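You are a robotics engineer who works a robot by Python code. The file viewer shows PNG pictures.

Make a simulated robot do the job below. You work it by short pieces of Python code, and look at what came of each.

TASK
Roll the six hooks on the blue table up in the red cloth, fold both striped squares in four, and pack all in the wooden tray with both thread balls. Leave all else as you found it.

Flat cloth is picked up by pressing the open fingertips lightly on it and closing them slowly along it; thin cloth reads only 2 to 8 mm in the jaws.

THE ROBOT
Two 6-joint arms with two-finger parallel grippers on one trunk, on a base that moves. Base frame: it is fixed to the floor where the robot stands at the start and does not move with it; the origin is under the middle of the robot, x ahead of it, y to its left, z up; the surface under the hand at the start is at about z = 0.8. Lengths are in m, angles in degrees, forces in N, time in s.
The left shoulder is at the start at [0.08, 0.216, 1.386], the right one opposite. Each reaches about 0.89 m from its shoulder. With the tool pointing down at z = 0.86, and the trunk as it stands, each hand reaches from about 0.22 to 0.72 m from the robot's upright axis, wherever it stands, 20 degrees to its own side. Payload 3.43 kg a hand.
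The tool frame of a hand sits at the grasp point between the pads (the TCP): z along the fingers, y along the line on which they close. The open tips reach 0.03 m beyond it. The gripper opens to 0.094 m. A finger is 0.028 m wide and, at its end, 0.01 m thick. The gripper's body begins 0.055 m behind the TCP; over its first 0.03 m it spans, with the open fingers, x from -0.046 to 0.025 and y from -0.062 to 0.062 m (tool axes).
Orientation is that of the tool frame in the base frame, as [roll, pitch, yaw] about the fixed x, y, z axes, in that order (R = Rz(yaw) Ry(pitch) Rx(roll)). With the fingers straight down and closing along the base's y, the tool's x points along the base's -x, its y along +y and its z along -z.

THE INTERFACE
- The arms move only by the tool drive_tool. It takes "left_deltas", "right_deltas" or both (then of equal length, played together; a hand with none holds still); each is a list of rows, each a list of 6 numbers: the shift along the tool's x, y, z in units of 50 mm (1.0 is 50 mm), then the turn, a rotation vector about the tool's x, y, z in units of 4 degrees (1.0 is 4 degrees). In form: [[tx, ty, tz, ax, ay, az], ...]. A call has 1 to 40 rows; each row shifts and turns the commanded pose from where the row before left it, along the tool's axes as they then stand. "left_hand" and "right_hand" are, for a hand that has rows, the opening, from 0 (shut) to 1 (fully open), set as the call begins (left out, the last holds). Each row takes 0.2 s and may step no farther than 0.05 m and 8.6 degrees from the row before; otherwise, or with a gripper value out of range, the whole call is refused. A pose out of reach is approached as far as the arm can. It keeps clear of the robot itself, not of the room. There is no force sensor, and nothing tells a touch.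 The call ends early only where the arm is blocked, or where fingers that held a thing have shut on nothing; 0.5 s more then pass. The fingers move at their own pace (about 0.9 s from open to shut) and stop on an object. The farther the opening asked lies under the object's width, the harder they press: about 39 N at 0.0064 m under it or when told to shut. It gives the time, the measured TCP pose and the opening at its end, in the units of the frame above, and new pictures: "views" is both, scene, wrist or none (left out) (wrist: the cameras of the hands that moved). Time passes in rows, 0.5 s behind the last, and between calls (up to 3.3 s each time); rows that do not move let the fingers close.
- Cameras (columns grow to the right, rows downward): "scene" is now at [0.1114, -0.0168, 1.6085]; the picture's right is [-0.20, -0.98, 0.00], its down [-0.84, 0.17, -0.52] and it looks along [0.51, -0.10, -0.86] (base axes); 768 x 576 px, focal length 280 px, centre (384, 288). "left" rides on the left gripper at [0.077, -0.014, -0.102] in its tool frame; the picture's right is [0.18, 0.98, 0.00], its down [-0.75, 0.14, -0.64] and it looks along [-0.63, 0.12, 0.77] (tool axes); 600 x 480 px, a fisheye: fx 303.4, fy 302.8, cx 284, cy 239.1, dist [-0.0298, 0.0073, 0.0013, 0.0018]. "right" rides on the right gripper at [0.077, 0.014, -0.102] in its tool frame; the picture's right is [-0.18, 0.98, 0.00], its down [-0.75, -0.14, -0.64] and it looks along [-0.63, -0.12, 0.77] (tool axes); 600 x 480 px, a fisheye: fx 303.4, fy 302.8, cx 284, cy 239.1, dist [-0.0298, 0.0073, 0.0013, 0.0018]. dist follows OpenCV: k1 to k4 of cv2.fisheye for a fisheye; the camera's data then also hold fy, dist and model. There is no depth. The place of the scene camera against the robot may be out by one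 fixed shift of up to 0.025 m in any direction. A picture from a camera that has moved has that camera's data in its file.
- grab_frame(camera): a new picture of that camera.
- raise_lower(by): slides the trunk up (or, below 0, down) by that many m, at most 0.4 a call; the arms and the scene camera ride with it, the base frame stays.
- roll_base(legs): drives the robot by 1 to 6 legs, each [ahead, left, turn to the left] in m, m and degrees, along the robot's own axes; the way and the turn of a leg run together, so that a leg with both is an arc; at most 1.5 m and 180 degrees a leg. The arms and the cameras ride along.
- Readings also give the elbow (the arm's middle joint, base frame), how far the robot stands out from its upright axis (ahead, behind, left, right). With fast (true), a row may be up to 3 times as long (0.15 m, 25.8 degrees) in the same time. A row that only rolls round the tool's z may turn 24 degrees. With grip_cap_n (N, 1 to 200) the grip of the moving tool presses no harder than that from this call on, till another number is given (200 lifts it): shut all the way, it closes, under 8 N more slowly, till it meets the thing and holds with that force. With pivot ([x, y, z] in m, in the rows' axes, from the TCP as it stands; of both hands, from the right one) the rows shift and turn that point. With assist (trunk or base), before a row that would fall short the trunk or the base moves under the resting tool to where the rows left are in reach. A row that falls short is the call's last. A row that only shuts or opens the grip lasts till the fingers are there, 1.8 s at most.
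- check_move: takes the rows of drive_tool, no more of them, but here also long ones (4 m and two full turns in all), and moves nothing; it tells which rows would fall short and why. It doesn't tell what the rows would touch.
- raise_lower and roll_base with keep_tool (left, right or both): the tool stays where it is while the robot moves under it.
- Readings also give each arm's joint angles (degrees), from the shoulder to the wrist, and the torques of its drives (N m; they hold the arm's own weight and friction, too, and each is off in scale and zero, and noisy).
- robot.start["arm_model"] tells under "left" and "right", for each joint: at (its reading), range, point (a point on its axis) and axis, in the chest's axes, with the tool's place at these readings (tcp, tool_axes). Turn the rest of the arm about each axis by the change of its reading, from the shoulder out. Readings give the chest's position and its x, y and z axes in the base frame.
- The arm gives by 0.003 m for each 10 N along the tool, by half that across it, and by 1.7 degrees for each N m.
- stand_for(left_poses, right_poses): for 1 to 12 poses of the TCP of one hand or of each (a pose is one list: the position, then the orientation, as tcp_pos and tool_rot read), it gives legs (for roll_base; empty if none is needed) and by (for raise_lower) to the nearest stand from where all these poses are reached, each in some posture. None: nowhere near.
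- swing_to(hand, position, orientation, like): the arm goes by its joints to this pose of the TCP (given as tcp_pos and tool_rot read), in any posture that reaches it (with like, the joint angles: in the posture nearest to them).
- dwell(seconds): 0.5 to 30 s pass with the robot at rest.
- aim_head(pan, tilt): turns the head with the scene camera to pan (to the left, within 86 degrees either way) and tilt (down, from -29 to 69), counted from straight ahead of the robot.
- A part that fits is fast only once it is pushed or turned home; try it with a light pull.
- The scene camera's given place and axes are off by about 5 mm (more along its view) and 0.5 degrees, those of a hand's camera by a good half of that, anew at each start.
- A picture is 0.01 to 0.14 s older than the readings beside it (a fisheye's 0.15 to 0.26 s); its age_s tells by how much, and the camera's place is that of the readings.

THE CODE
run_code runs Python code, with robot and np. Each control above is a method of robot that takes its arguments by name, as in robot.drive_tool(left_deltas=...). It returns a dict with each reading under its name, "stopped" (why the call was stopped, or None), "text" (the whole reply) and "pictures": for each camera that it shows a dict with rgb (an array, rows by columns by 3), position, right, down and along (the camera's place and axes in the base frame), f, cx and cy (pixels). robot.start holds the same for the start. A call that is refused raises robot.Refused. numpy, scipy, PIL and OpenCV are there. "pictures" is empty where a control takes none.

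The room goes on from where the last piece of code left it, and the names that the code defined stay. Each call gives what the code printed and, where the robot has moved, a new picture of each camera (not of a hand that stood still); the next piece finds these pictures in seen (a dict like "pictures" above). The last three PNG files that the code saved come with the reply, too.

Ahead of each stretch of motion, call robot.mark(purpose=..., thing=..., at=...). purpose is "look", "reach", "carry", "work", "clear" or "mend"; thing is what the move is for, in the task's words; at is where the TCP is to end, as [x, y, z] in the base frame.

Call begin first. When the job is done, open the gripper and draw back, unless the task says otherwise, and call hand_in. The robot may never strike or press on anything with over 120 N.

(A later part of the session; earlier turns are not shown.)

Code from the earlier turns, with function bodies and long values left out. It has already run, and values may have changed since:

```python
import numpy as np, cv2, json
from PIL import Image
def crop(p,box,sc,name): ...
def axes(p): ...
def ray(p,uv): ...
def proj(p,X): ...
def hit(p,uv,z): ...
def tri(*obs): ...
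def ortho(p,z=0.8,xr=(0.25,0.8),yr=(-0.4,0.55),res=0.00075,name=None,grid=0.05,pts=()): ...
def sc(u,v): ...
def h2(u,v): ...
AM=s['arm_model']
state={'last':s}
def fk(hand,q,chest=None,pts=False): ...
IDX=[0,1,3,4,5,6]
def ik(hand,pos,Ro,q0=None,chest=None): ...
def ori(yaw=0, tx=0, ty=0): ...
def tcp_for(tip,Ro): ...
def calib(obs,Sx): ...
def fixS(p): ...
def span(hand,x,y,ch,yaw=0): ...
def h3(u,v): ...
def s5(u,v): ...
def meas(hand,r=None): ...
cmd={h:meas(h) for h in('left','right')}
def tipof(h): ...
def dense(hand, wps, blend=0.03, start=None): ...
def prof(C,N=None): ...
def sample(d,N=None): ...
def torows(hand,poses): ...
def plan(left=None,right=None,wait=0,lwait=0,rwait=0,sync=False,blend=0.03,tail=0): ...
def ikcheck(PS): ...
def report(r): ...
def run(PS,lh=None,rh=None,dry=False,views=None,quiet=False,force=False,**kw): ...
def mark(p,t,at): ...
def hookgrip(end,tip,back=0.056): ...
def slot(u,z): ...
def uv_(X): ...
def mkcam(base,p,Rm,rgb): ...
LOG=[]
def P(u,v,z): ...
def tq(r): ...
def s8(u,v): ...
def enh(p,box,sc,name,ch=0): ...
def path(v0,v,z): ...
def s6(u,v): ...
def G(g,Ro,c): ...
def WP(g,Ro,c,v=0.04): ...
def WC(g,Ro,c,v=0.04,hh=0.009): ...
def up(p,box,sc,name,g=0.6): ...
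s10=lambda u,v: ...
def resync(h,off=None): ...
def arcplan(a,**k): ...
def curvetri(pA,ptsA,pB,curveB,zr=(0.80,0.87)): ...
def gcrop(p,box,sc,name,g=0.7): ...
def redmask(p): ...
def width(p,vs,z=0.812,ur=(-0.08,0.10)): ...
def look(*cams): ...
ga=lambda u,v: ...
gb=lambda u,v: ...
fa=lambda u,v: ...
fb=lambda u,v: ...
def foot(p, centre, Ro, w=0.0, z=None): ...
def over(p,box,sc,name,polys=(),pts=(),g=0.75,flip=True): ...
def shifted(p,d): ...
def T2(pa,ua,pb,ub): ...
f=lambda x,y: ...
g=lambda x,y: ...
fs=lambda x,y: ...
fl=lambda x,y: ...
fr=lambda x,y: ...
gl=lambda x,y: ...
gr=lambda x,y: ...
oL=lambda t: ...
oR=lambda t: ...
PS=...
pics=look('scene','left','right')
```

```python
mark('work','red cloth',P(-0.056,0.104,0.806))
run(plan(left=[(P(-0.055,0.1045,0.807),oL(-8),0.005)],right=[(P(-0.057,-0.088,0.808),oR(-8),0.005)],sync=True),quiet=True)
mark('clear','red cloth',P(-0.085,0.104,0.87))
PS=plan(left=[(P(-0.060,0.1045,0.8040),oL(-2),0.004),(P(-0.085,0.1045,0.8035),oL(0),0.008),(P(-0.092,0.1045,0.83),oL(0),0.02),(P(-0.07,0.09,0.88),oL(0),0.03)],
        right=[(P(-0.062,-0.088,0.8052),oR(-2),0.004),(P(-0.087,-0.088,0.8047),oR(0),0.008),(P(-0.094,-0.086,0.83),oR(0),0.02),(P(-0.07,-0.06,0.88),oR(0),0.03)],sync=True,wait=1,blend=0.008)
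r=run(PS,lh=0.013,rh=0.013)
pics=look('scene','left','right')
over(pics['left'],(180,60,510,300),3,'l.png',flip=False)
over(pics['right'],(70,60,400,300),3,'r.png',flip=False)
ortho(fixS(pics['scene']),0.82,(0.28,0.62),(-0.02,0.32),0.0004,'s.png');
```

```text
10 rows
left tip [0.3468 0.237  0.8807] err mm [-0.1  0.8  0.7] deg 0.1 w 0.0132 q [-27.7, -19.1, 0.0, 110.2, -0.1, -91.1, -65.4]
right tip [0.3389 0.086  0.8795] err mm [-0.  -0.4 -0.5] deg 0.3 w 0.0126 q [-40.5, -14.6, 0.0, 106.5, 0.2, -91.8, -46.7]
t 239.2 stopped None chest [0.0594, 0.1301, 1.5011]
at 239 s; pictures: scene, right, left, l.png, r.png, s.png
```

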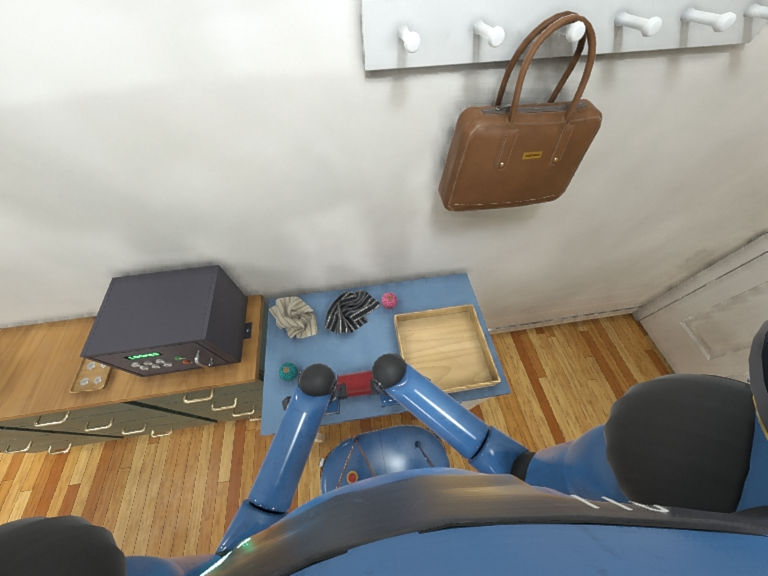

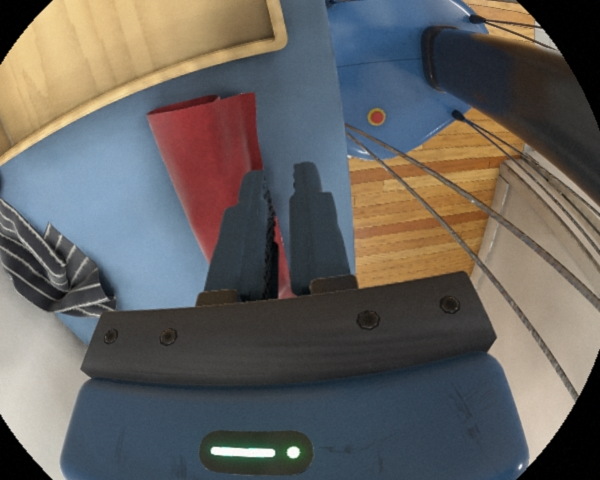

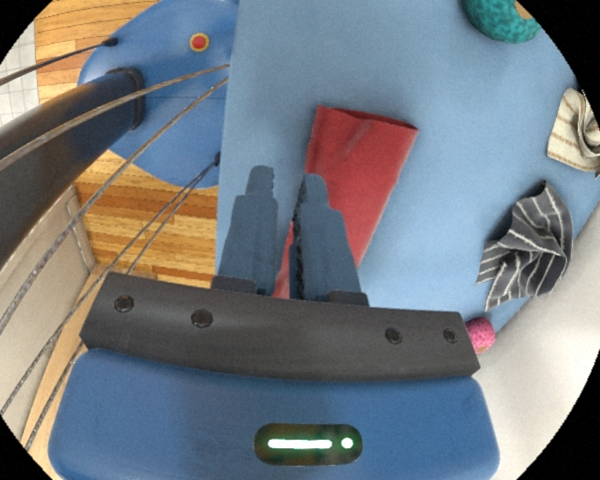

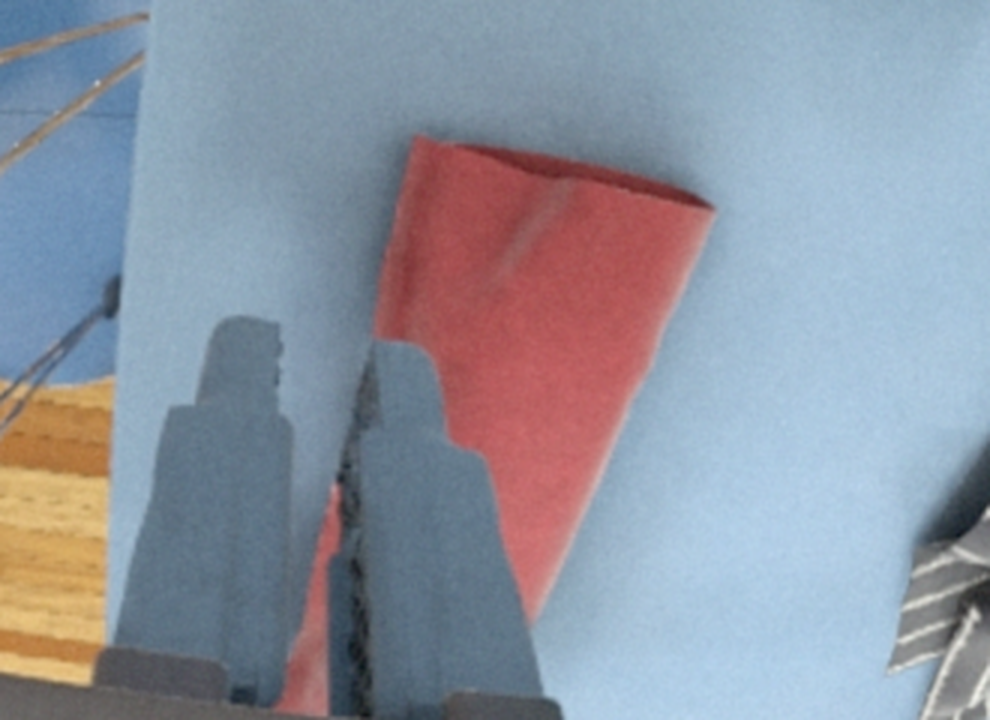

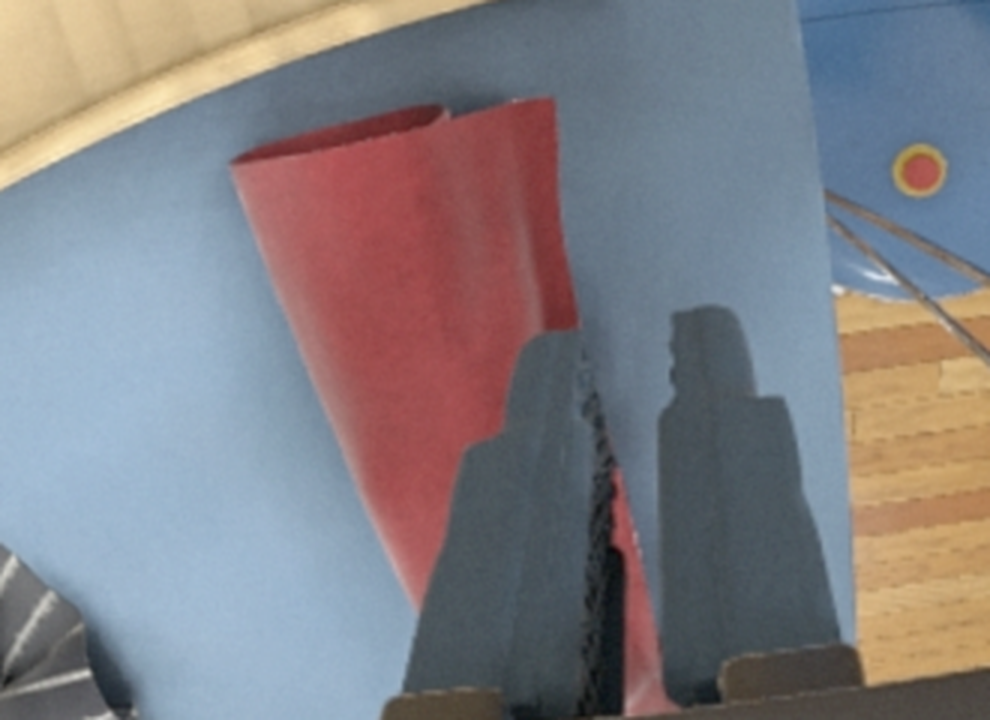

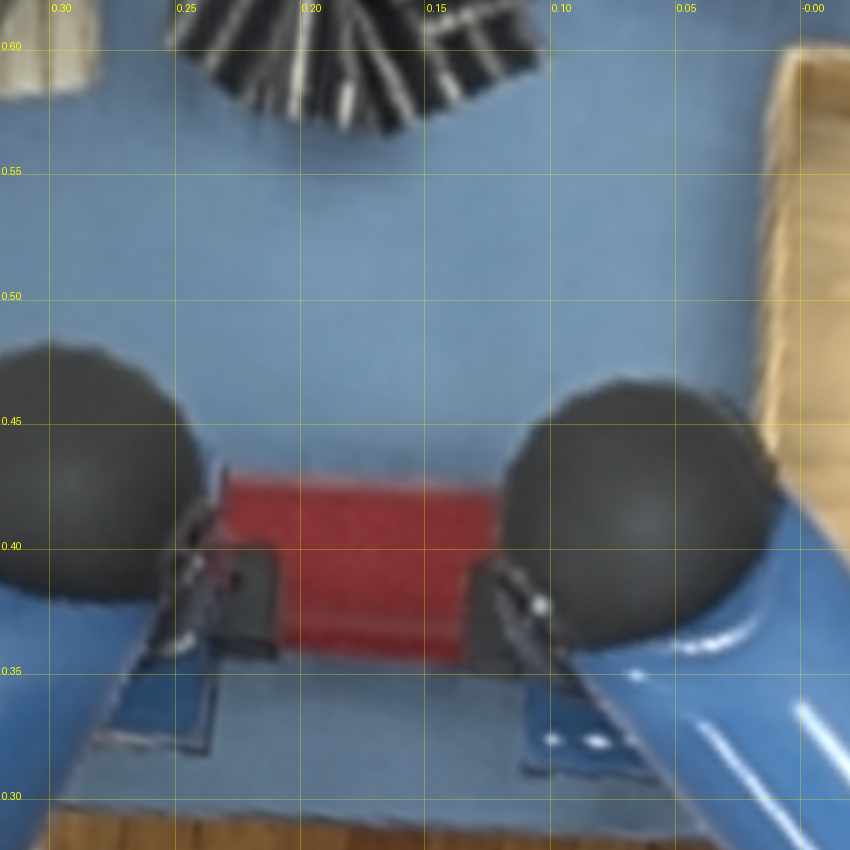

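```python
print(len(LOG))
def vis(p,X):
    uv=proj(p,X);return uv,np.linalg.norm(np.array(X)-p['position'])
for i in range(len(LOG)-22,len(LOG)):
    for k,p in LOG[i].items():
        if k=='scene':continue
        a,da=vis(p,[0.67,0.14,0.81]);b,db=vis(p,[0.68,0.36,0.81])
        print(i,k,np.round(p['position'],3),'dark',np.round(a),round(da,2),'beige',np.round(b),round(db,2))
Sx=fixS(LOG[-1]['scene'])
ortho(Sx,0.81,(0.52,0.80),(-0.03,0.50),0.0005,'s.png');
```

```text
53
31 left [0.404 0.259 0.982] dark [618. 351.] 0.34 beige [802. 142.] 0.34
31 right [ 0.549 -0.06   1.041] dark [319. 265.] 0.33 beige [394. 340.] 0.5
32 right [0.401 0.072 1.021] dark [399. 285.] 0.35 beige [543. 254.] 0.45
32 left [0.389 0.23  1.008] dark [173. 306.] 0.36 beige [358. 327.] 0.38
33 left [0.389 0.23  1.008] dark [173. 306.] 0.36 beige [358. 327.] 0.38
33 right [0.401 0.072 1.021] dark [399. 285.] 0.35 beige [543. 254.] 0.45
34 left [0.442 0.321 0.961] dark [484. 304.] 0.33 beige [604. 104.] 0.28
34 right [0.43  0.028 0.959] dark [ 59. 270.] 0.3 beige [163. 380.] 0.44
35 left [0.528 0.317 0.933] dark [427. 326.] 0.26 beige [577.  60.] 0.2
35 right [0.513 0.028 0.934] dark [107. 283.] 0.23 beige [215. 398.] 0.39
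36 left [0.485 0.318 0.963] dark [456. 299.] 0.3 beige [579.  75.] 0.25
36 right [ 0.484 -0.028  0.973] dark [134. 294.] 0.3 beige [216. 386.] 0.46
37 left [0.484 0.317 0.936] dark [465. 321.] 0.29 beige [607.  87.] 0.24
37 right [ 0.483 -0.023  0.947] dark [122. 313.] 0.28 beige [212. 401.] 0.45
38 left [0.461 0.318 1.   ] dark [457. 272.] 0.33 beige [559.  76.] 0.29
38 right [ 0.455 -0.021  1.003] dark [120. 271.] 0.33 beige [199. 368.] 0.48
39 left [0.325 0.328 0.939] dark [548. 318.] 0.41 beige [659. 163.] 0.38
39 right [ 0.312 -0.018  0.938] dark [ 23. 321.] 0.41 beige [119. 399.] 0.54
40 left [0.508 0.264 0.975] dark [458. 245.] 0.26 beige [564.  -9.] 0.26
40 right [ 0.505 -0.027  0.979] dark [152. 286.] 0.29 beige [229. 382.] 0.46
41 left [0.449 0.253 0.965] dark [514. 249.] 0.29 beige [621.  22.] 0.3
41 right [ 0.505 -0.027  0.979] dark [152. 287.] 0.29 beige [229. 383.] 0.46
42 left [0.455 0.254 0.968] dark [509. 248.] 0.29 beige [614.  18.] 0.3
42 right [ 0.505 -0.027  0.979] dark [152. 287.] 0.29 beige [229. 383.] 0.46
43 left [0.45  0.253 0.936] dark [530. 273.] 0.28 beige [655.  28.] 0.28
43 right [ 0.505 -0.027  0.979] dark [152. 287.] 0.29 beige [229. 383.] 0.46
44 left [0.402 0.255 0.936] dark [556. 277.] 0.32 beige [674.  62.] 0.32
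44 right [ 0.368 -0.026  0.984] dark [ 67. 294.] 0.39 beige [154. 379.] 0.53
45 left [0.319 0.327 0.944] dark [549. 315.] 0.42 beige [659. 163.] 0.39
45 right [ 0.296 -0.016  0.946] dark [ 20. 316.] 0.43 beige [114. 395.] 0.55
46 left [0.329 0.325 0.933] dark [550. 320.] 0.41 beige [665. 163.] 0.37
46 right [ 0.303 -0.015  0.934] dark [ 18. 322.] 0.42 beige [115. 400.] 0.55
47 left [0.491 0.324 0.951] dark [531. 427.] 0.29 beige [781. 221.] 0.24
47 right [ 0.482 -0.022  0.954] dark [ 43. 434.] 0.29 beige [172. 484.] 0.45
48 left [0.515 0.316 0.955] dark [433. 304.] 0.28 beige [564.  58.] 0.22
48 right [ 0.493 -0.027  0.955] dark [136. 308.] 0.28 beige [221. 398.] 0.45
49 left [0.515 0.317 0.934] dark [447. 331.] 0.27 beige [601.  75.] 0.21
49 right [ 0.49  -0.028  0.935] dark [123. 332.] 0.28 beige [215. 414.] 0.45
50 left [0.312 0.326 0.95 ] dark [450. 223.] 0.43 beige [515.  71.] 0.4
50 right [ 0.294 -0.018  0.945] dark [119. 222.] 0.43 beige [183. 316.] 0.56
51 left [0.294 0.329 0.928] dark [466. 232.] 0.44 beige [533.  83.] 0.4
51 right [ 0.275 -0.019  0.924] dark [103. 230.] 0.44 beige [170. 322.] 0.57
52 left [0.337 0.315 1.013] dark [524. 268.] 0.43 beige [611. 117.] 0.4
52 right [0.32  0.009 1.012] dark [ 39. 263.] 0.42 beige [124. 355.] 0.54
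at 239 s; pictures: s.png
```

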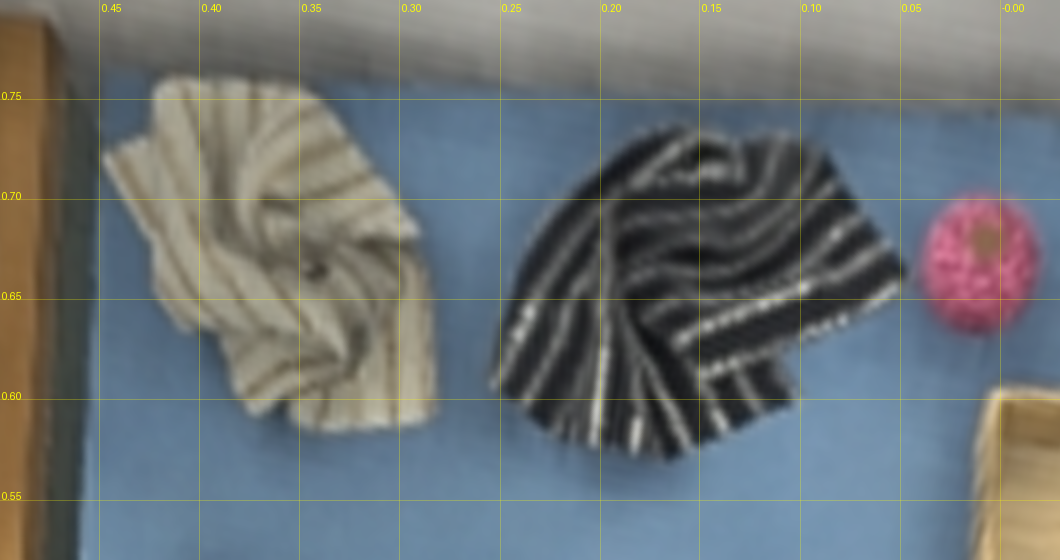

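```python
def orthoG(p,z,xr,yr,res,g=0.65,grid=0.05):
    q=dict(p);q['rgb']=((p['rgb']/255.)**g*255).astype(np.uint8);return ortho(q,z,xr,yr,res,None,grid)
def tile(ims,cols,name):
    w=max(i.width for i in ims);h=max(i.height for i in ims);rows=(len(ims)+cols-1)//cols
    o=Image.new('RGB',(w*cols,h*rows))
    for k,i in enumerate(ims): o.paste(i,((k%cols)*w,(k//cols)*h))
    o.save(name)
tile([orthoG(LOG[i][k],0.805,(0.55,0.79),(0.02,0.28),0.00042) for i,k in((40,'left'),(35,'right'),(48,'left'),(40,'right'))],2,'d.png')
tile([orthoG(LOG[i][k],0.805,(0.56,0.80),(0.24,0.50),0.00042,0.9) for i,k in((38,'left'),(35,'left'),(33,'right'),(50,'left'))],2,'b.png')
```

```text
at 239 s; pictures: d.png, b.png
```

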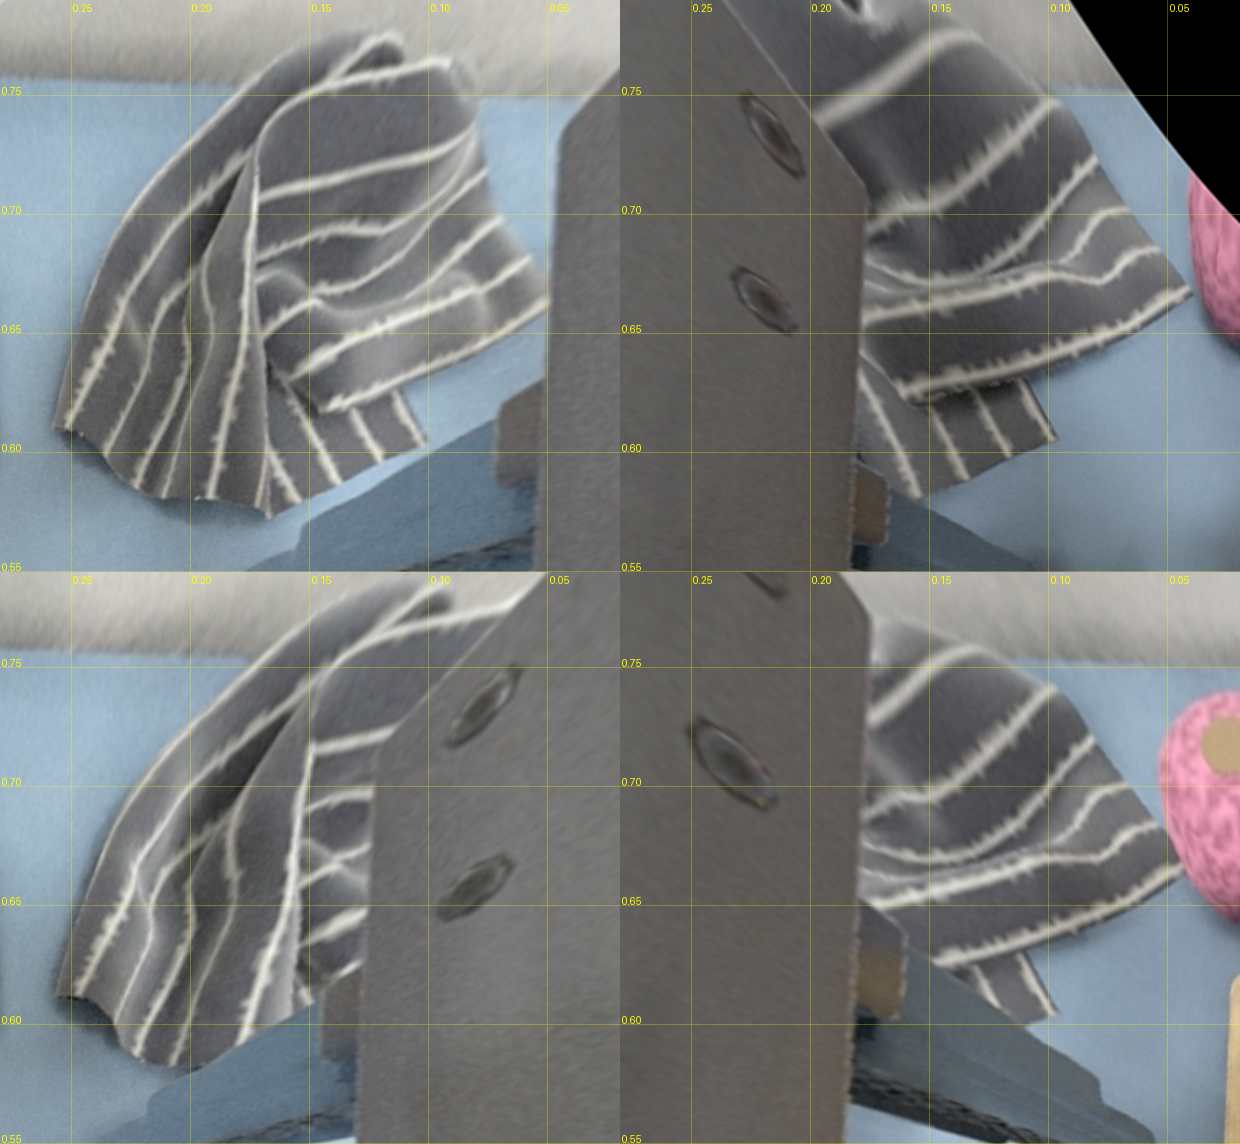

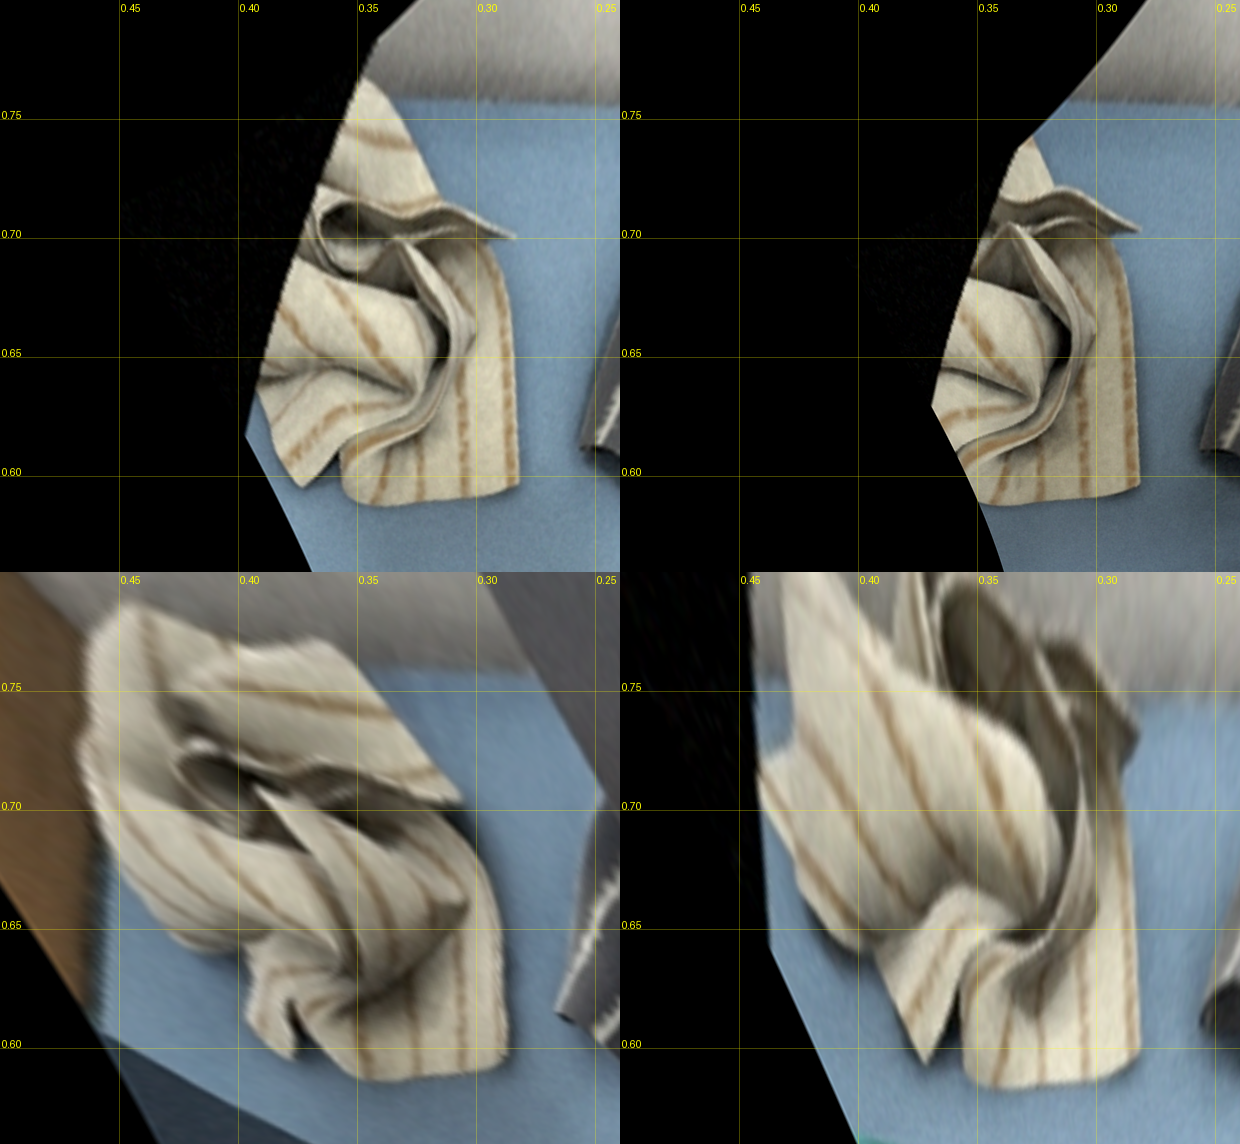

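```python
print(state['last']['text'][:2500])
print(AM['left']['range'])
crop(LOG[-1]['scene'],(240,380,540,520),3.5,'s.png')
for q in[(315,436),(322,440),(452,415),(460,408),(385,427),(322,470),(448,455),(340,440),(425,432)]: print(q,np.round(hit(Sx,q,0.0),3),np.round(hit(Sx,q,0.2),3))
```

```text
t: 239.2
left_tcp_pos: [0.3468, 0.2369, 0.9107]
left_tool_rot: [-180.0, -0.1, 86.9]
left_grip_width: 0.0132
left_joint angles: [-27.7, -19.1, 0.0, 110.2, -0.1, -91.1, -65.4]
left_joint torques: [-0.17, 3.77, 0.32, 10.72, 0.04, -0.04, 0.03]
left_elbow: [0.065, 0.385, 1.147]
right_tcp_pos: [0.3389, 0.0859, 0.9095]
right_tool_rot: [179.9, 0.2, -92.8]
right_grip_width: 0.0126
right_joint angles: [-40.5, -14.6, 0.0, 106.5, 0.2, -91.8, -46.7]
right_joint torques: [-0.86, 0.01, 0.78, 4.1, 0.05, 0.16, -0.05]
right_elbow: [0.097, -0.122, 1.141]
left joints allow a turn about the tool's z of: [100.0, -230.0]
right joints allow a turn about the tool's z of: [210.0, -120.0]
trunk travel left (down, up): [-0.833, 0.007]
robot x, y, heading: [0.0585, 0.1315, -0.1]
stands out: [0.34, 0.39, 0.36, 0.36]
chest position: [0.0594, 0.1301, 1.5011]
chest axes: [[1.0, 0.0, -0.0001], [0.0, 1.0, 0.0], [0.0001, 0.0, 1.0]]
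head pan, tilt: [-11.7, 58.9]
[[-107.0, 107.0], [-66.0, 124.0], [0.0, 0.0], [2.0, 147.0], [-164.0, 164.0], [-115.0, 115.0], [-172.0, 172.0]]
(315, 436) [0.354 0.478 0.   ] [0.334 0.438 0.2  ]
(322, 440) [0.327 0.442 0.   ] [0.31  0.406 0.2  ]
(452, 415) [ 0.303 -0.288  0.   ] [ 0.289 -0.24   0.2  ]
(460, 408) [ 0.329 -0.345  0.   ] [ 0.312 -0.29   0.2  ]
(385, 427) [0.32  0.095 0.   ] [0.304 0.099 0.2  ]
(322, 470) [0.19  0.455 0.   ] [0.189 0.417 0.2  ]
(448, 455) [ 0.122 -0.204  0.   ] [ 0.129 -0.166  0.2  ]
(340, 440) [0.307 0.347 0.   ] [0.293 0.322 0.2  ]
(425, 432) [ 0.251 -0.115  0.   ] [ 0.243 -0.087  0.2  ]
at 239 s; pictures: s.png
```

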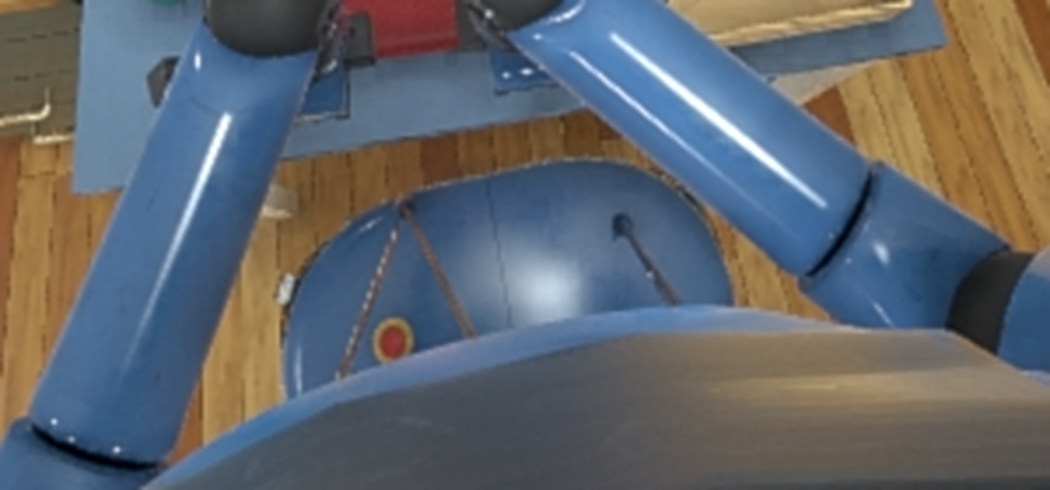

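```python
def feas(h,tip,Ro,t,base=(0.059,0.130)):
    q,e=ik(h,tcp_for(tip,Ro),Ro,None,np.array([base[0],base[1],1.386+t]));return q,e
poses=[('right',(0.658,0.066,0.80),ori(107)),('right',(0.62,-0.03,0.88),ori(95,-10)),('left',(0.612,0.105,0.80),ori(27)),
('left',(0.68,0.27,1.07),ori(-90,-30)),('right',(0.68,0.06,1.07),ori(90,-30)),('left',(0.68,0.27,1.07),ori(-90,-45)),('right',(0.68,0.06,1.07),ori(90,-45)),
('left',(0.55,0.27,0.95),ori(-90,-30)),('right',(0.55,0.06,0.95),ori(90,-30)),('left',(0.40,0.27,0.89),ori(-90,-25)),('right',(0.40,0.06,0.89),ori(90,-25)),
('left',(0.47,0.27,0.91),ori(-90,-10)),('right',(0.47,0.06,0.91),ori(90,-10)),('left',(0.57,0.27,0.805),ori(-90,15)),('right',(0.57,0.06,0.805),ori(90,15)),('right',(0.57,0.06,0.805),ori(90,25))]
for t in(0.06,0.03,0,-0.04):
    print('t',t)
    for h,p,Ro in poses:
        q,e=feas(h,p,Ro,t);print('  ',h,p,round(e,1),np.round(q[IDX]))
```

```text
t 0.06
   right (0.658, 0.066, 0.8) 0.0 [-16.  41.  26.   0. -66. -91.]
   right (0.62, -0.03, 0.88) 0.0 [ -7.  14.  84.  -1. -88. -88.]
   left (0.612, 0.105, 0.8) 0.0 [-27.  36.  34.   0. -71.  54.]
   left (0.68, 0.27, 1.07) 0.0 [-10.  19. 107.  -5. -97. -82.]
   right (0.68, 0.06, 1.07) 0.0 [-19.  21. 104.  -9. -96. -74.]
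   left (0.68, 0.27, 1.07) 0.0 [-11.   9. 113.  -8. -79. -80.]
   right (0.68, 0.06, 1.07) 0.0 [-21.  12. 110. -15. -79. -72.]
   left (0.55, 0.27, 0.95) 0.0 [-14.  -7. 117.  -7. -80. -76.]
   right (0.55, 0.06, 0.95) 0.0 [-26.  -3. 113. -13. -82. -65.]
   left (0.4, 0.27, 0.89) 0.0 [-25. -29. 124. -11. -73. -64.]
   right (0.4, 0.06, 0.89) 0.0 [-42. -22. 120. -17. -79. -48.]
   left (0.47, 0.27, 0.91) 0.0 [-15.  -8. 115.  -3. -98. -76.]
   right (0.47, 0.06, 0.91) 0.0 [-27.  -4. 111.  -5. -98. -64.]
   left (0.57, 0.27, 0.805) 0.0 [ -9.  27.  50.   2. -92. -81.]
   right (0.57, 0.06, 0.805) 0.0 [-16.  31.  43.   4. -89. -74.]
   right (0.57, 0.06, 0.805) 9.4 [-15.  46.  12.   6. -81. -77.]
t 0.03
   right (0.658, 0.066, 0.8) 0.0 [-16.  35.  42.   0. -77. -91.]
   right (0.62, -0.03, 0.88) 0.0 [ -7.  14.  89.  -1. -93. -88.]
   left (0.612, 0.105, 0.8) 0.0 [-27.  32.  47.   0. -79.  54.]
   left (0.68, 0.27, 1.07) 0.0 [ -10.   21.  110.   -5. -101.  -82.]
   right (0.68, 0.06, 1.07) 0.0 [ -19.   24.  106.  -10. -101.  -75.]
   left (0.68, 0.27, 1.07) 0.0 [-11.  12. 116.  -8. -84. -81.]
   right (0.68, 0.06, 1.07) 0.0 [-21.  14. 113. -15. -84. -73.]
   left (0.55, 0.27, 0.95) 0.0 [-14.  -6. 121.  -7. -86. -77.]
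   right (0.55, 0.06, 0.95) 0.0 [-26.  -2. 117. -13. -88. -66.]
   left (0.4, 0.27, 0.89) 0.0 [-25. -28. 129. -11. -78. -65.]
   right (0.4, 0.06, 0.89) 0.0 [-42. -22. 125. -16. -84. -49.]
   left (0.47, 0.27, 0.91) 0.0 [ -15.   -7.  120.   -3. -103.  -76.]
   right (0.47, 0.06, 0.91) 0.0 [ -27.   -3.  116.   -5. -104.  -65.]
   left (0.57, 0.27, 0.805) 0.0 [ -9.  25.  59.   2. -99. -81.]
   right (0.57, 0.06, 0.805) 0.0 [-16.  28.  53.   4. -96. -74.]
   right (0.57, 0.06, 0.805) 0.0 [-15.  42.  26.   6. -92. -76.]
t 0
   right (0.658, 0.066, 0.8) 0.0 [-16.  33.  51.   0. -84. -91.]
   right (0.62, -0.03, 0.88) 0.0 [ -7.  15.  93.  -1. -98. -88.]
   left (0.612, 0.105, 0.8) 0.0 [-27.  31.  55.   0. -86.  54.]
   left (0.68, 0.27, 1.07) 0.0 [ -10.   24.  112.   -5. -106.  -83.]
   right (0.68, 0.06, 1.07) 0.0 [ -19.   26.  108.  -10. -105.  -76.]
   left (0.68, 0.27, 1.07) 0.0 [-11.  15. 119.  -8. -89. -82.]
   right (0.68, 0.06, 1.07) 0.0 [-21.  17. 115. -15. -89. -74.]
   left (0.55, 0.27, 0.95) 0.0 [-14.  -4. 125.  -7. -92. -78.]
   right (0.55, 0.06, 0.95) 0.0 [-26.  -0. 121. -13. -93. -67.]
   left (0.4, 0.27, 0.89) 0.0 [-25. -28. 134. -10. -84. -66.]
   right (0.4, 0.06, 0.89) 0.0 [-42. -21. 130. -16. -90. -51.]
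   left (0.47, 0.27, 0.91) 0.0 [ -15.   -5.  124.   -3. -109.  -76.]
   right (0.47, 0.06, 0.91) 0.0 [ -27.   -1.  120.   -5. -109.  -65.]
   left (0.57, 0.27, 0.805) 0.0 [  -9.   24.   66.    2. -105.  -81.]
   right (0.57, 0.06, 0.805) 0.0 [ -16.   27.   61.    4. -102.  -73.]
   right (0.57, 0.06, 0.805) 0.0 [ -15.   37.   42.    7. -103.  -75.]
t -0.04
   right (0.658, 0.066, 0.8) 0.0 [-16.  32.  61.   0. -93. -91.]
   right (0.62, -0.03, 0.88) 0.0 [  -7.   17.   98.   -1. -105.  -88.]
   left (0.612, 0.105, 0.8) 0.0 [-27.  30.  64.   0. -94.  54.]
   left (0.68, 0.27, 1.07) 0.0 [ -10.   29.  113.   -5. -112.  -83.]
   right (0.68, 0.06, 1.07) 0.0 [ -19.   31.  110.  -10. -111.  -77.]
   left (0.68, 0.27, 1.07) 0.0 [-11.  19. 122.  -8. -96. -83.]
   right (0.68, 0.06, 1.07) 0.0 [-21.  21. 118. -15. -96. -76.]
   left (0.55, 0.27, 0.95) 0.0 [ -14.   -1.  129.   -7. -100.  -79.]
   right (0.55, 0.06, 0.95) 0.0 [ -26.    3.  125.  -13. -101.  -69.]
   left (0.4, 0.27, 0.89) 0.0 [-25. -26. 141. -10. -92. -67.]
   right (0.4, 0.06, 0.89) 0.0 [-42. -19. 136. -17. -98. -53.]
   left (0.47, 0.27, 0.91) 4.6 [ -15.   -3.  129.   -3. -115.  -77.]
   right (0.47, 0.06, 0.91) 5.5 [ -27.    0.  125.   -5. -115.  -66.]
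   left (0.57, 0.27, 0.805) 0.0 [  -9.   23.   74.    2. -112.  -81.]
   right (0.57, 0.06, 0.805) 0.0 [ -16.   26.   69.    4. -110.  -73.]
   right (0.57, 0.06, 0.805) 0.0 [ -15.   34.   54.    7. -112.  -73.]
at 239 s; pictures: none, as the robot has not moved
```

```python
mark('reach','dark striped square',[0.652,0.066,0.865])
dz=0.095
PS=plan(left=[([0.42,0.25,0.94],ori(-65),0.045),([0.575,0.235,0.885+dz],ori(5),0.045)],
        right=[([0.45,0.07,0.93],ori(93),0.045),([0.652,0.066,0.865+dz],ori(107),0.045)],sync=True,blend=0.06)
r=run(PS,lh=0.024,rh=0.024)
def lift(by):
    r=robot.raise_lower(by=by);state['last']=r
    for h in cmd: cmd[h]=(cmd[h][0]+[0,0,by],cmd[h][1])
    report(r);return r
r=lift(-dz)
pics=look('scene','left','right')
up(pics['left'],(0,0,600,480),1.7,'l.png',0.7)
up(pics['right'],(0,0,600,480),1.7,'r.png',0.7)
```

```text
14 rows
left tip [0.5746 0.2359 0.9811] err mm [-0.5  0.9  1.1] deg 0.1 w 0.0241 q [-14.2, 15.7, 0.0, 90.6, -0.1, -106.2, 19.2]
right tip [0.6518 0.0658 0.9599] err mm [-0.2 -0.3 -0.1] deg 0.1 w 0.0238 q [-16.4, 30.4, 0.0, 64.0, 0.1, -94.5, -90.8]
t 242.6 stopped None chest [0.0589, 0.13, 1.5011]
left tip [0.575  0.2357 0.8861] err mm [-0.1  0.7  1.1] deg 0.1 w 0.0241 q [-14.2, 15.7, 0.0, 90.6, -0.1, -106.2, 19.2]
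right tip [0.6518 0.066  0.8645] err mm [-0.1  0.  -0.5] deg 0.2 w 0.0238 q [-16.4, 30.4, 0.0, 64.0, 0.1, -94.4, -90.7]
t 244.3 stopped None chest [0.0594, 0.13, 1.4063]
at 244 s; pictures: scene, right, left, l.png, r.png
```

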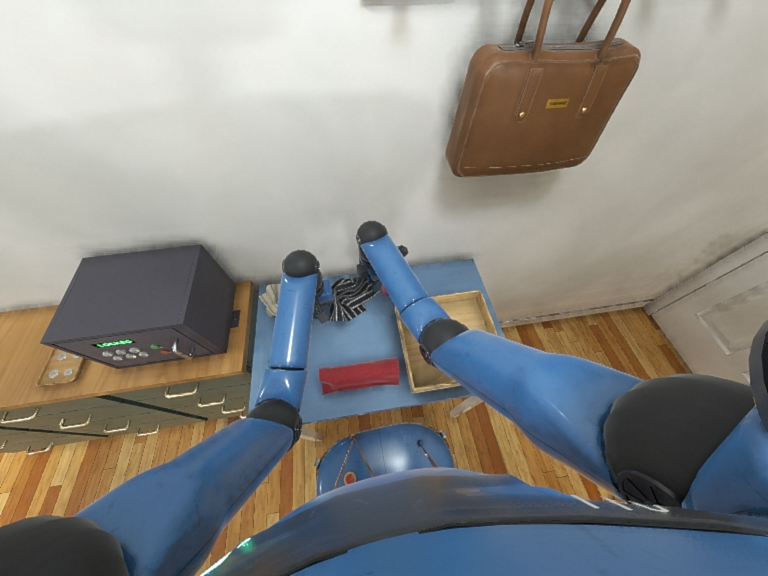

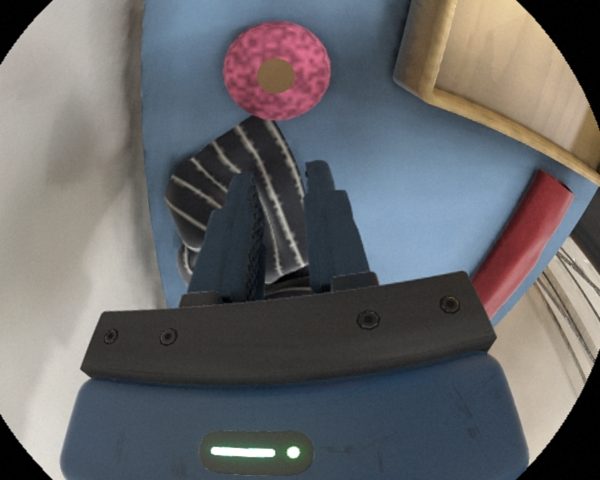

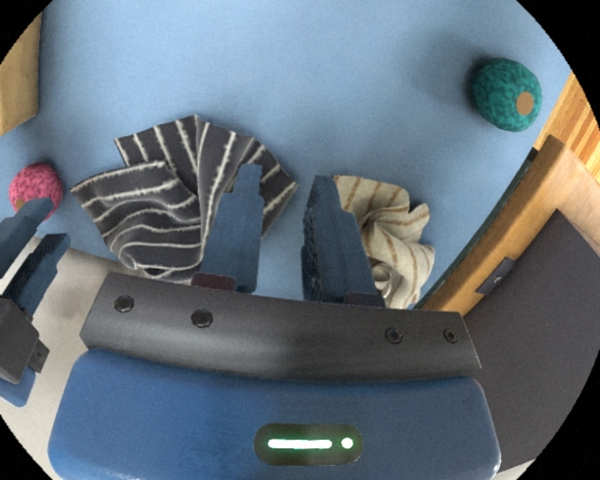

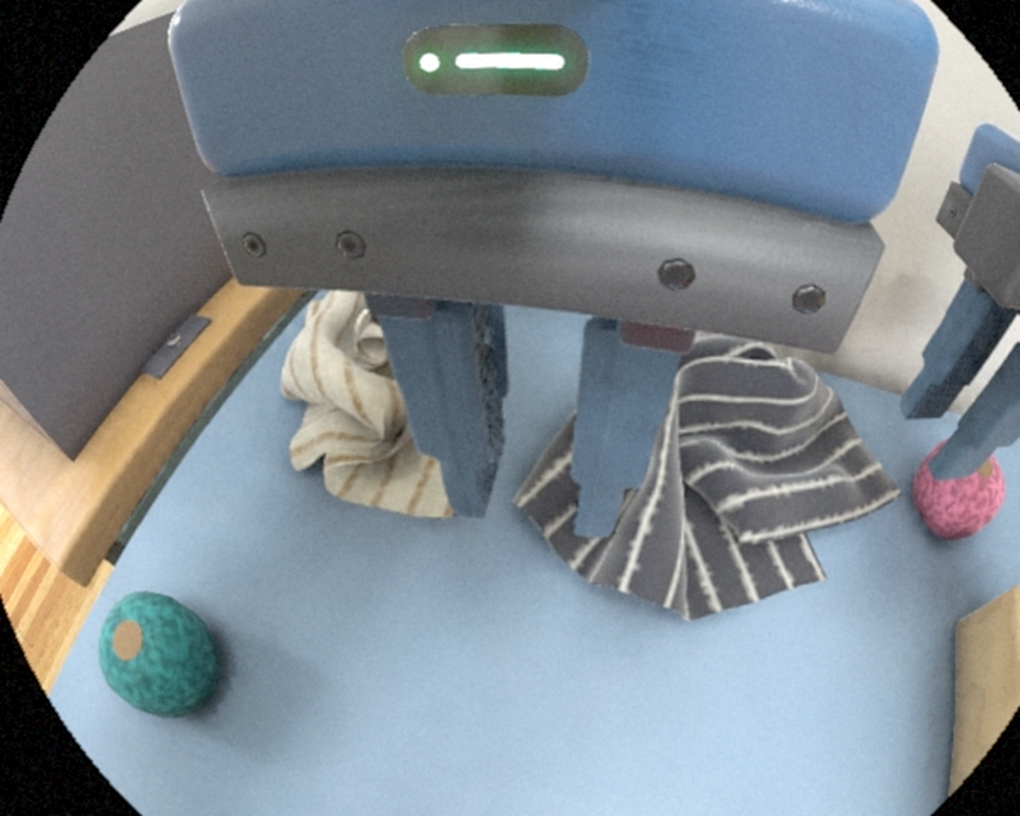

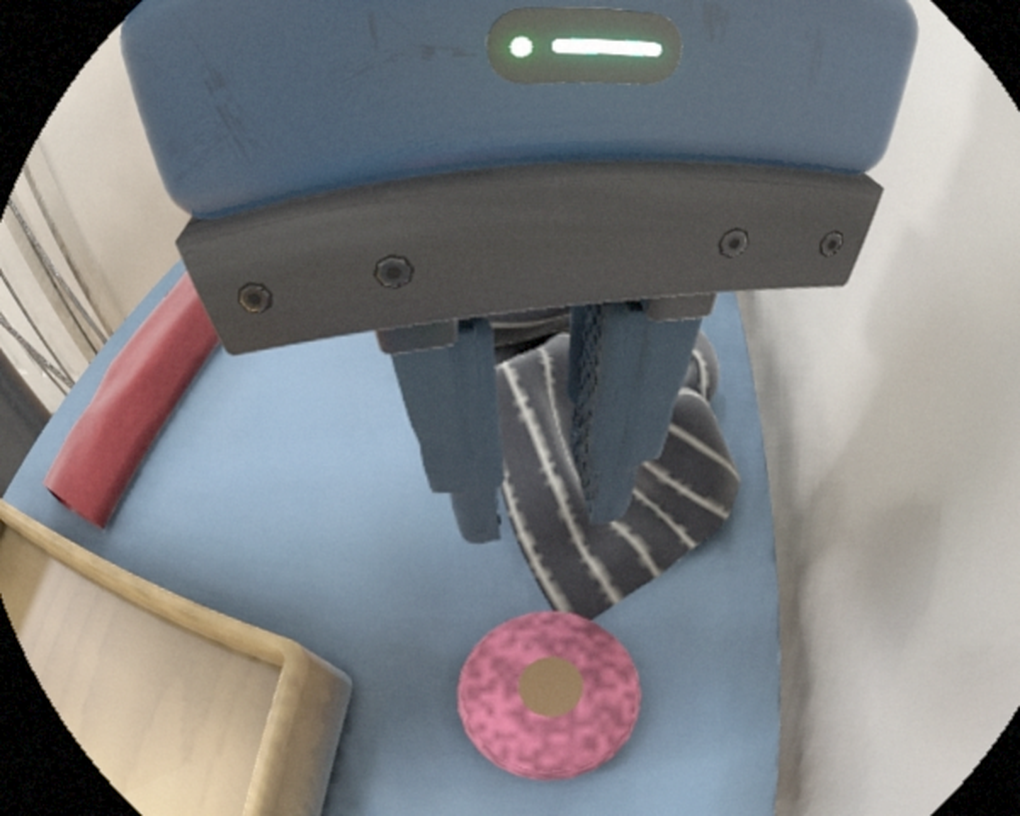

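```python
M=LOG[-1]
def T3(*obs):
    X,e=tri(*[(p,np.array(q)) for p,q in obs]);return np.round(X,4),np.round(np.array(e)*1000,1)
over(M['left'],(50,100,250,240),5,'l.png',flip=False,g=0.7)
over(LOG[35]['right'],(20,150,240,340),4.5,'r.png',flip=False,g=0.6)
over(M['right'],(200,10,360,300),3.4,'s.png',flip=False,g=0.6)
```

```text
at 244 s; pictures: l.png, r.png, s.png
```

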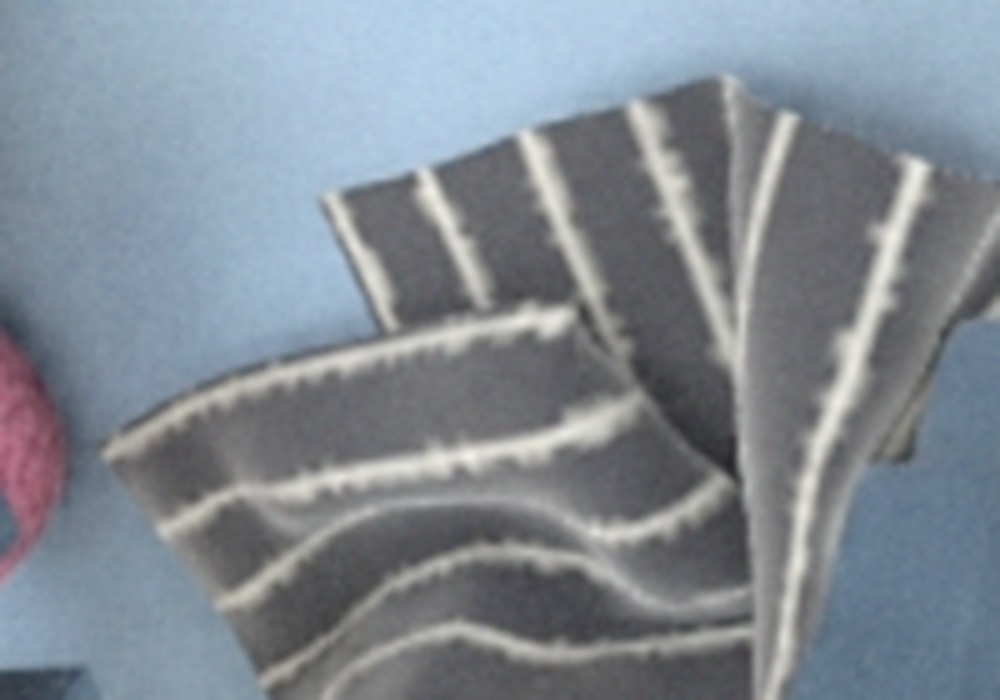

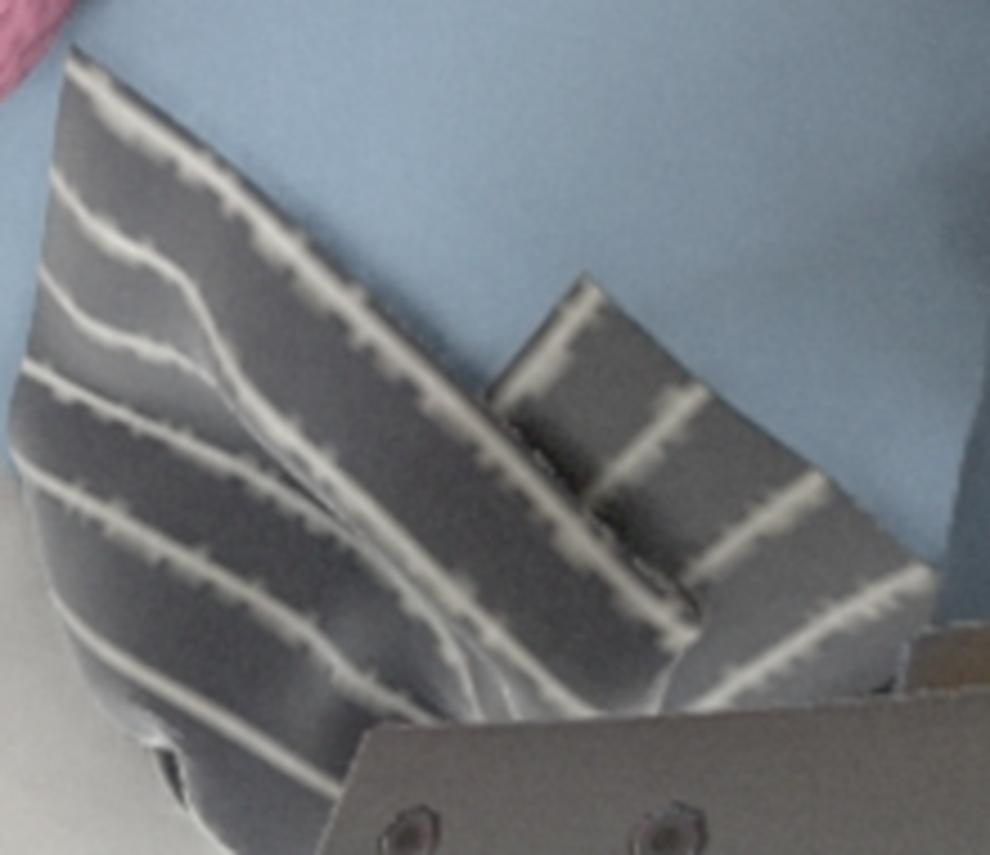

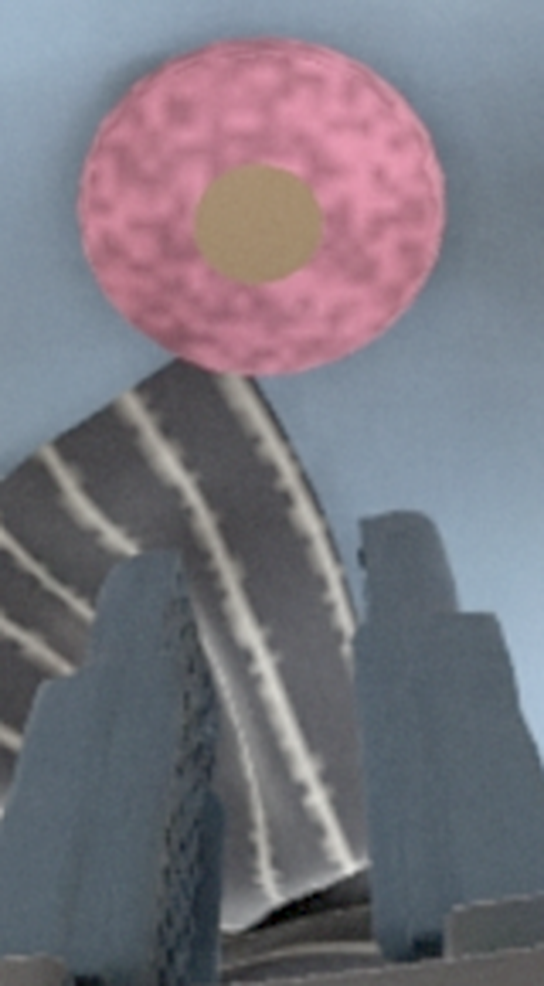

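```python
a=lambda x,y:(50+x/5-.5,100+y/5-.5);b=lambda x,y:(20+x/4.5-.5,150+y/4.5-.5);c=lambda x,y:(200+x/3.4-.5,10+y/3.4-.5)
R35=LOG[35]['right']
print('C',T3((M['left'],a(100,450)),(R35,b(74,45))))
print('A',T3((M['left'],a(318,198)),(R35,b(584,272))))
print('s2',T3((M['left'],a(427,170)),(R35,b(700,388))))
print('s3',T3((M['left'],a(530,132)),(R35,b(820,477))))
print('s4',T3((M['left'],a(645,100)),(R35,b(925,570))))
print('fold',T3((M['left'],a(575,305)),(R35,b(700,628))))
print('Cs2',T3((M['left'],a(163,535)),(R35,b(52,175)),(M['right'],c(125,393))))
print('Cs3',T3((M['left'],a(220,607)),(R35,b(40,275)),(M['right'],c(45,448))))
for X,e in curvetri(M['right'],[c(255,377),c(285,430),c(315,490),c(340,555),c(357,620)],M['left'],[a(100,450),a(150,413),a(200,386),a(270,360),a(350,338),a(450,316),a(550,302)],zr=(0.795,0.83)): print('edge',np.round(X,4),round(e,1))
for X,e in curvetri(M['right'],[c(335,640),c(345,645),c(215,550),c(185,490),c(240,600)][2:],M['left'],[a(163,535),a(200,512),a(240,492),a(300,488),a(400,468),a(500,450),a(600,425)],zr=(0.795,0.84)): print('stripe2',np.round(X,4),round(e,1))
print('ball',T3((M['right'],c(261,207)),(M['left'],(36,190))))
print('A side',np.round(hit(M['left'],a(378,328),0.802),4))
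```

```text
C (array([0.6711, 0.04  , 0.8002]), array([0.5, 0.5]))
A (array([0.6076, 0.0973, 0.8018]), array([0.2, 0.2]))
s2 (array([0.5999, 0.1183, 0.8021]), array([0.7, 0.7]))
s3 (array([0.5901, 0.1366, 0.8026]), array([0.4, 0.4]))
s4 (array([0.5813, 0.1555, 0.8042]), array([0.7, 0.7]))
fold (array([0.6132, 0.1504, 0.8142]), array([0.8, 0.8]))
Cs2 (array([0.6859, 0.055 , 0.8035]), array([1.4, 1.4, 1.3]))
Cs3 (array([0.7015, 0.0678, 0.8044]), array([1.4, 1.7, 1.2]))
edge [0.6597 0.0511 0.7965] 2.4
edge [0.6528 0.0586 0.806 ] 2.2
edge [0.6462 0.0663 0.8165] 1.3
edge [0.6394 0.0805 0.815 ] 0.0
edge [0.6329 0.0987 0.809 ] 0.0
stripe2 [0.6638 0.0769 0.825 ] 0.0
stripe2 [0.6711 0.0716 0.8105] 1.1
stripe2 [0.6581 0.0914 0.818 ] 0.0
ball (array([0.6619, 0.012 , 0.8224]), array([0.1, 0.1]))
A side [0.6304 0.1097 0.802 ]
at 244 s; pictures: none, as the robot has not moved
```

```python
def dirv(a): return np.array([np.cos(np.radians(a)),np.sin(np.radians(a)),0])
def lean(yaw,toward,deg): return ori(yaw,deg*np.cos(np.radians(toward)),deg*np.sin(np.radians(toward)))
Ac=np.array([0.6076,0.0973,0]);sA=dirv(28.5);nA=dirv(118.5)
gA=Ac+0.004*sA+0.007*nA;RA=lean(28.5,-61.5,2.5)
Z=lambda z:np.array([0,0,z])
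mark('reach','dark striped square',gA+Z(0.825))
PS=plan(left=[([0.595,0.14,0.868],ori(22),0.035),(gA+Z(0.826),RA,0.02)],right=[([0.657,0.03,0.888],ori(108),0.04),([0.664,-0.045,0.89],ori(110),0.04)],lwait=1,blend=0.03)
run(PS,dry=True)
r=run(PS,lh=0.020)
pics=look('left','right')
over(pics['left'],(170,90,410,300),4,'l.png',foot(pics['left'],gA+Z(0.802),RA,0.020),flip=False,g=0.7)
```

```text
8 rows every row is in reach
8 rows
left tip [0.6076 0.1061 0.827 ] err mm [-0.1  0.6  1. ] deg 0.3 w 0.0202 q [-27.8, 31.3, 0.0, 55.7, -1.7, -89.2, 56.4]
right tip [ 0.6642 -0.0448  0.8888] err mm [ 0.3  0.1 -1.2] deg 0.4 w 0.0238 q [-4.3, 28.8, 0.0, 70.9, 0.3, -99.8, -105.4]
t 246.3 stopped None chest [0.0597, 0.1298, 1.4063]
at 246 s; pictures: scene, right, left, l.png
```

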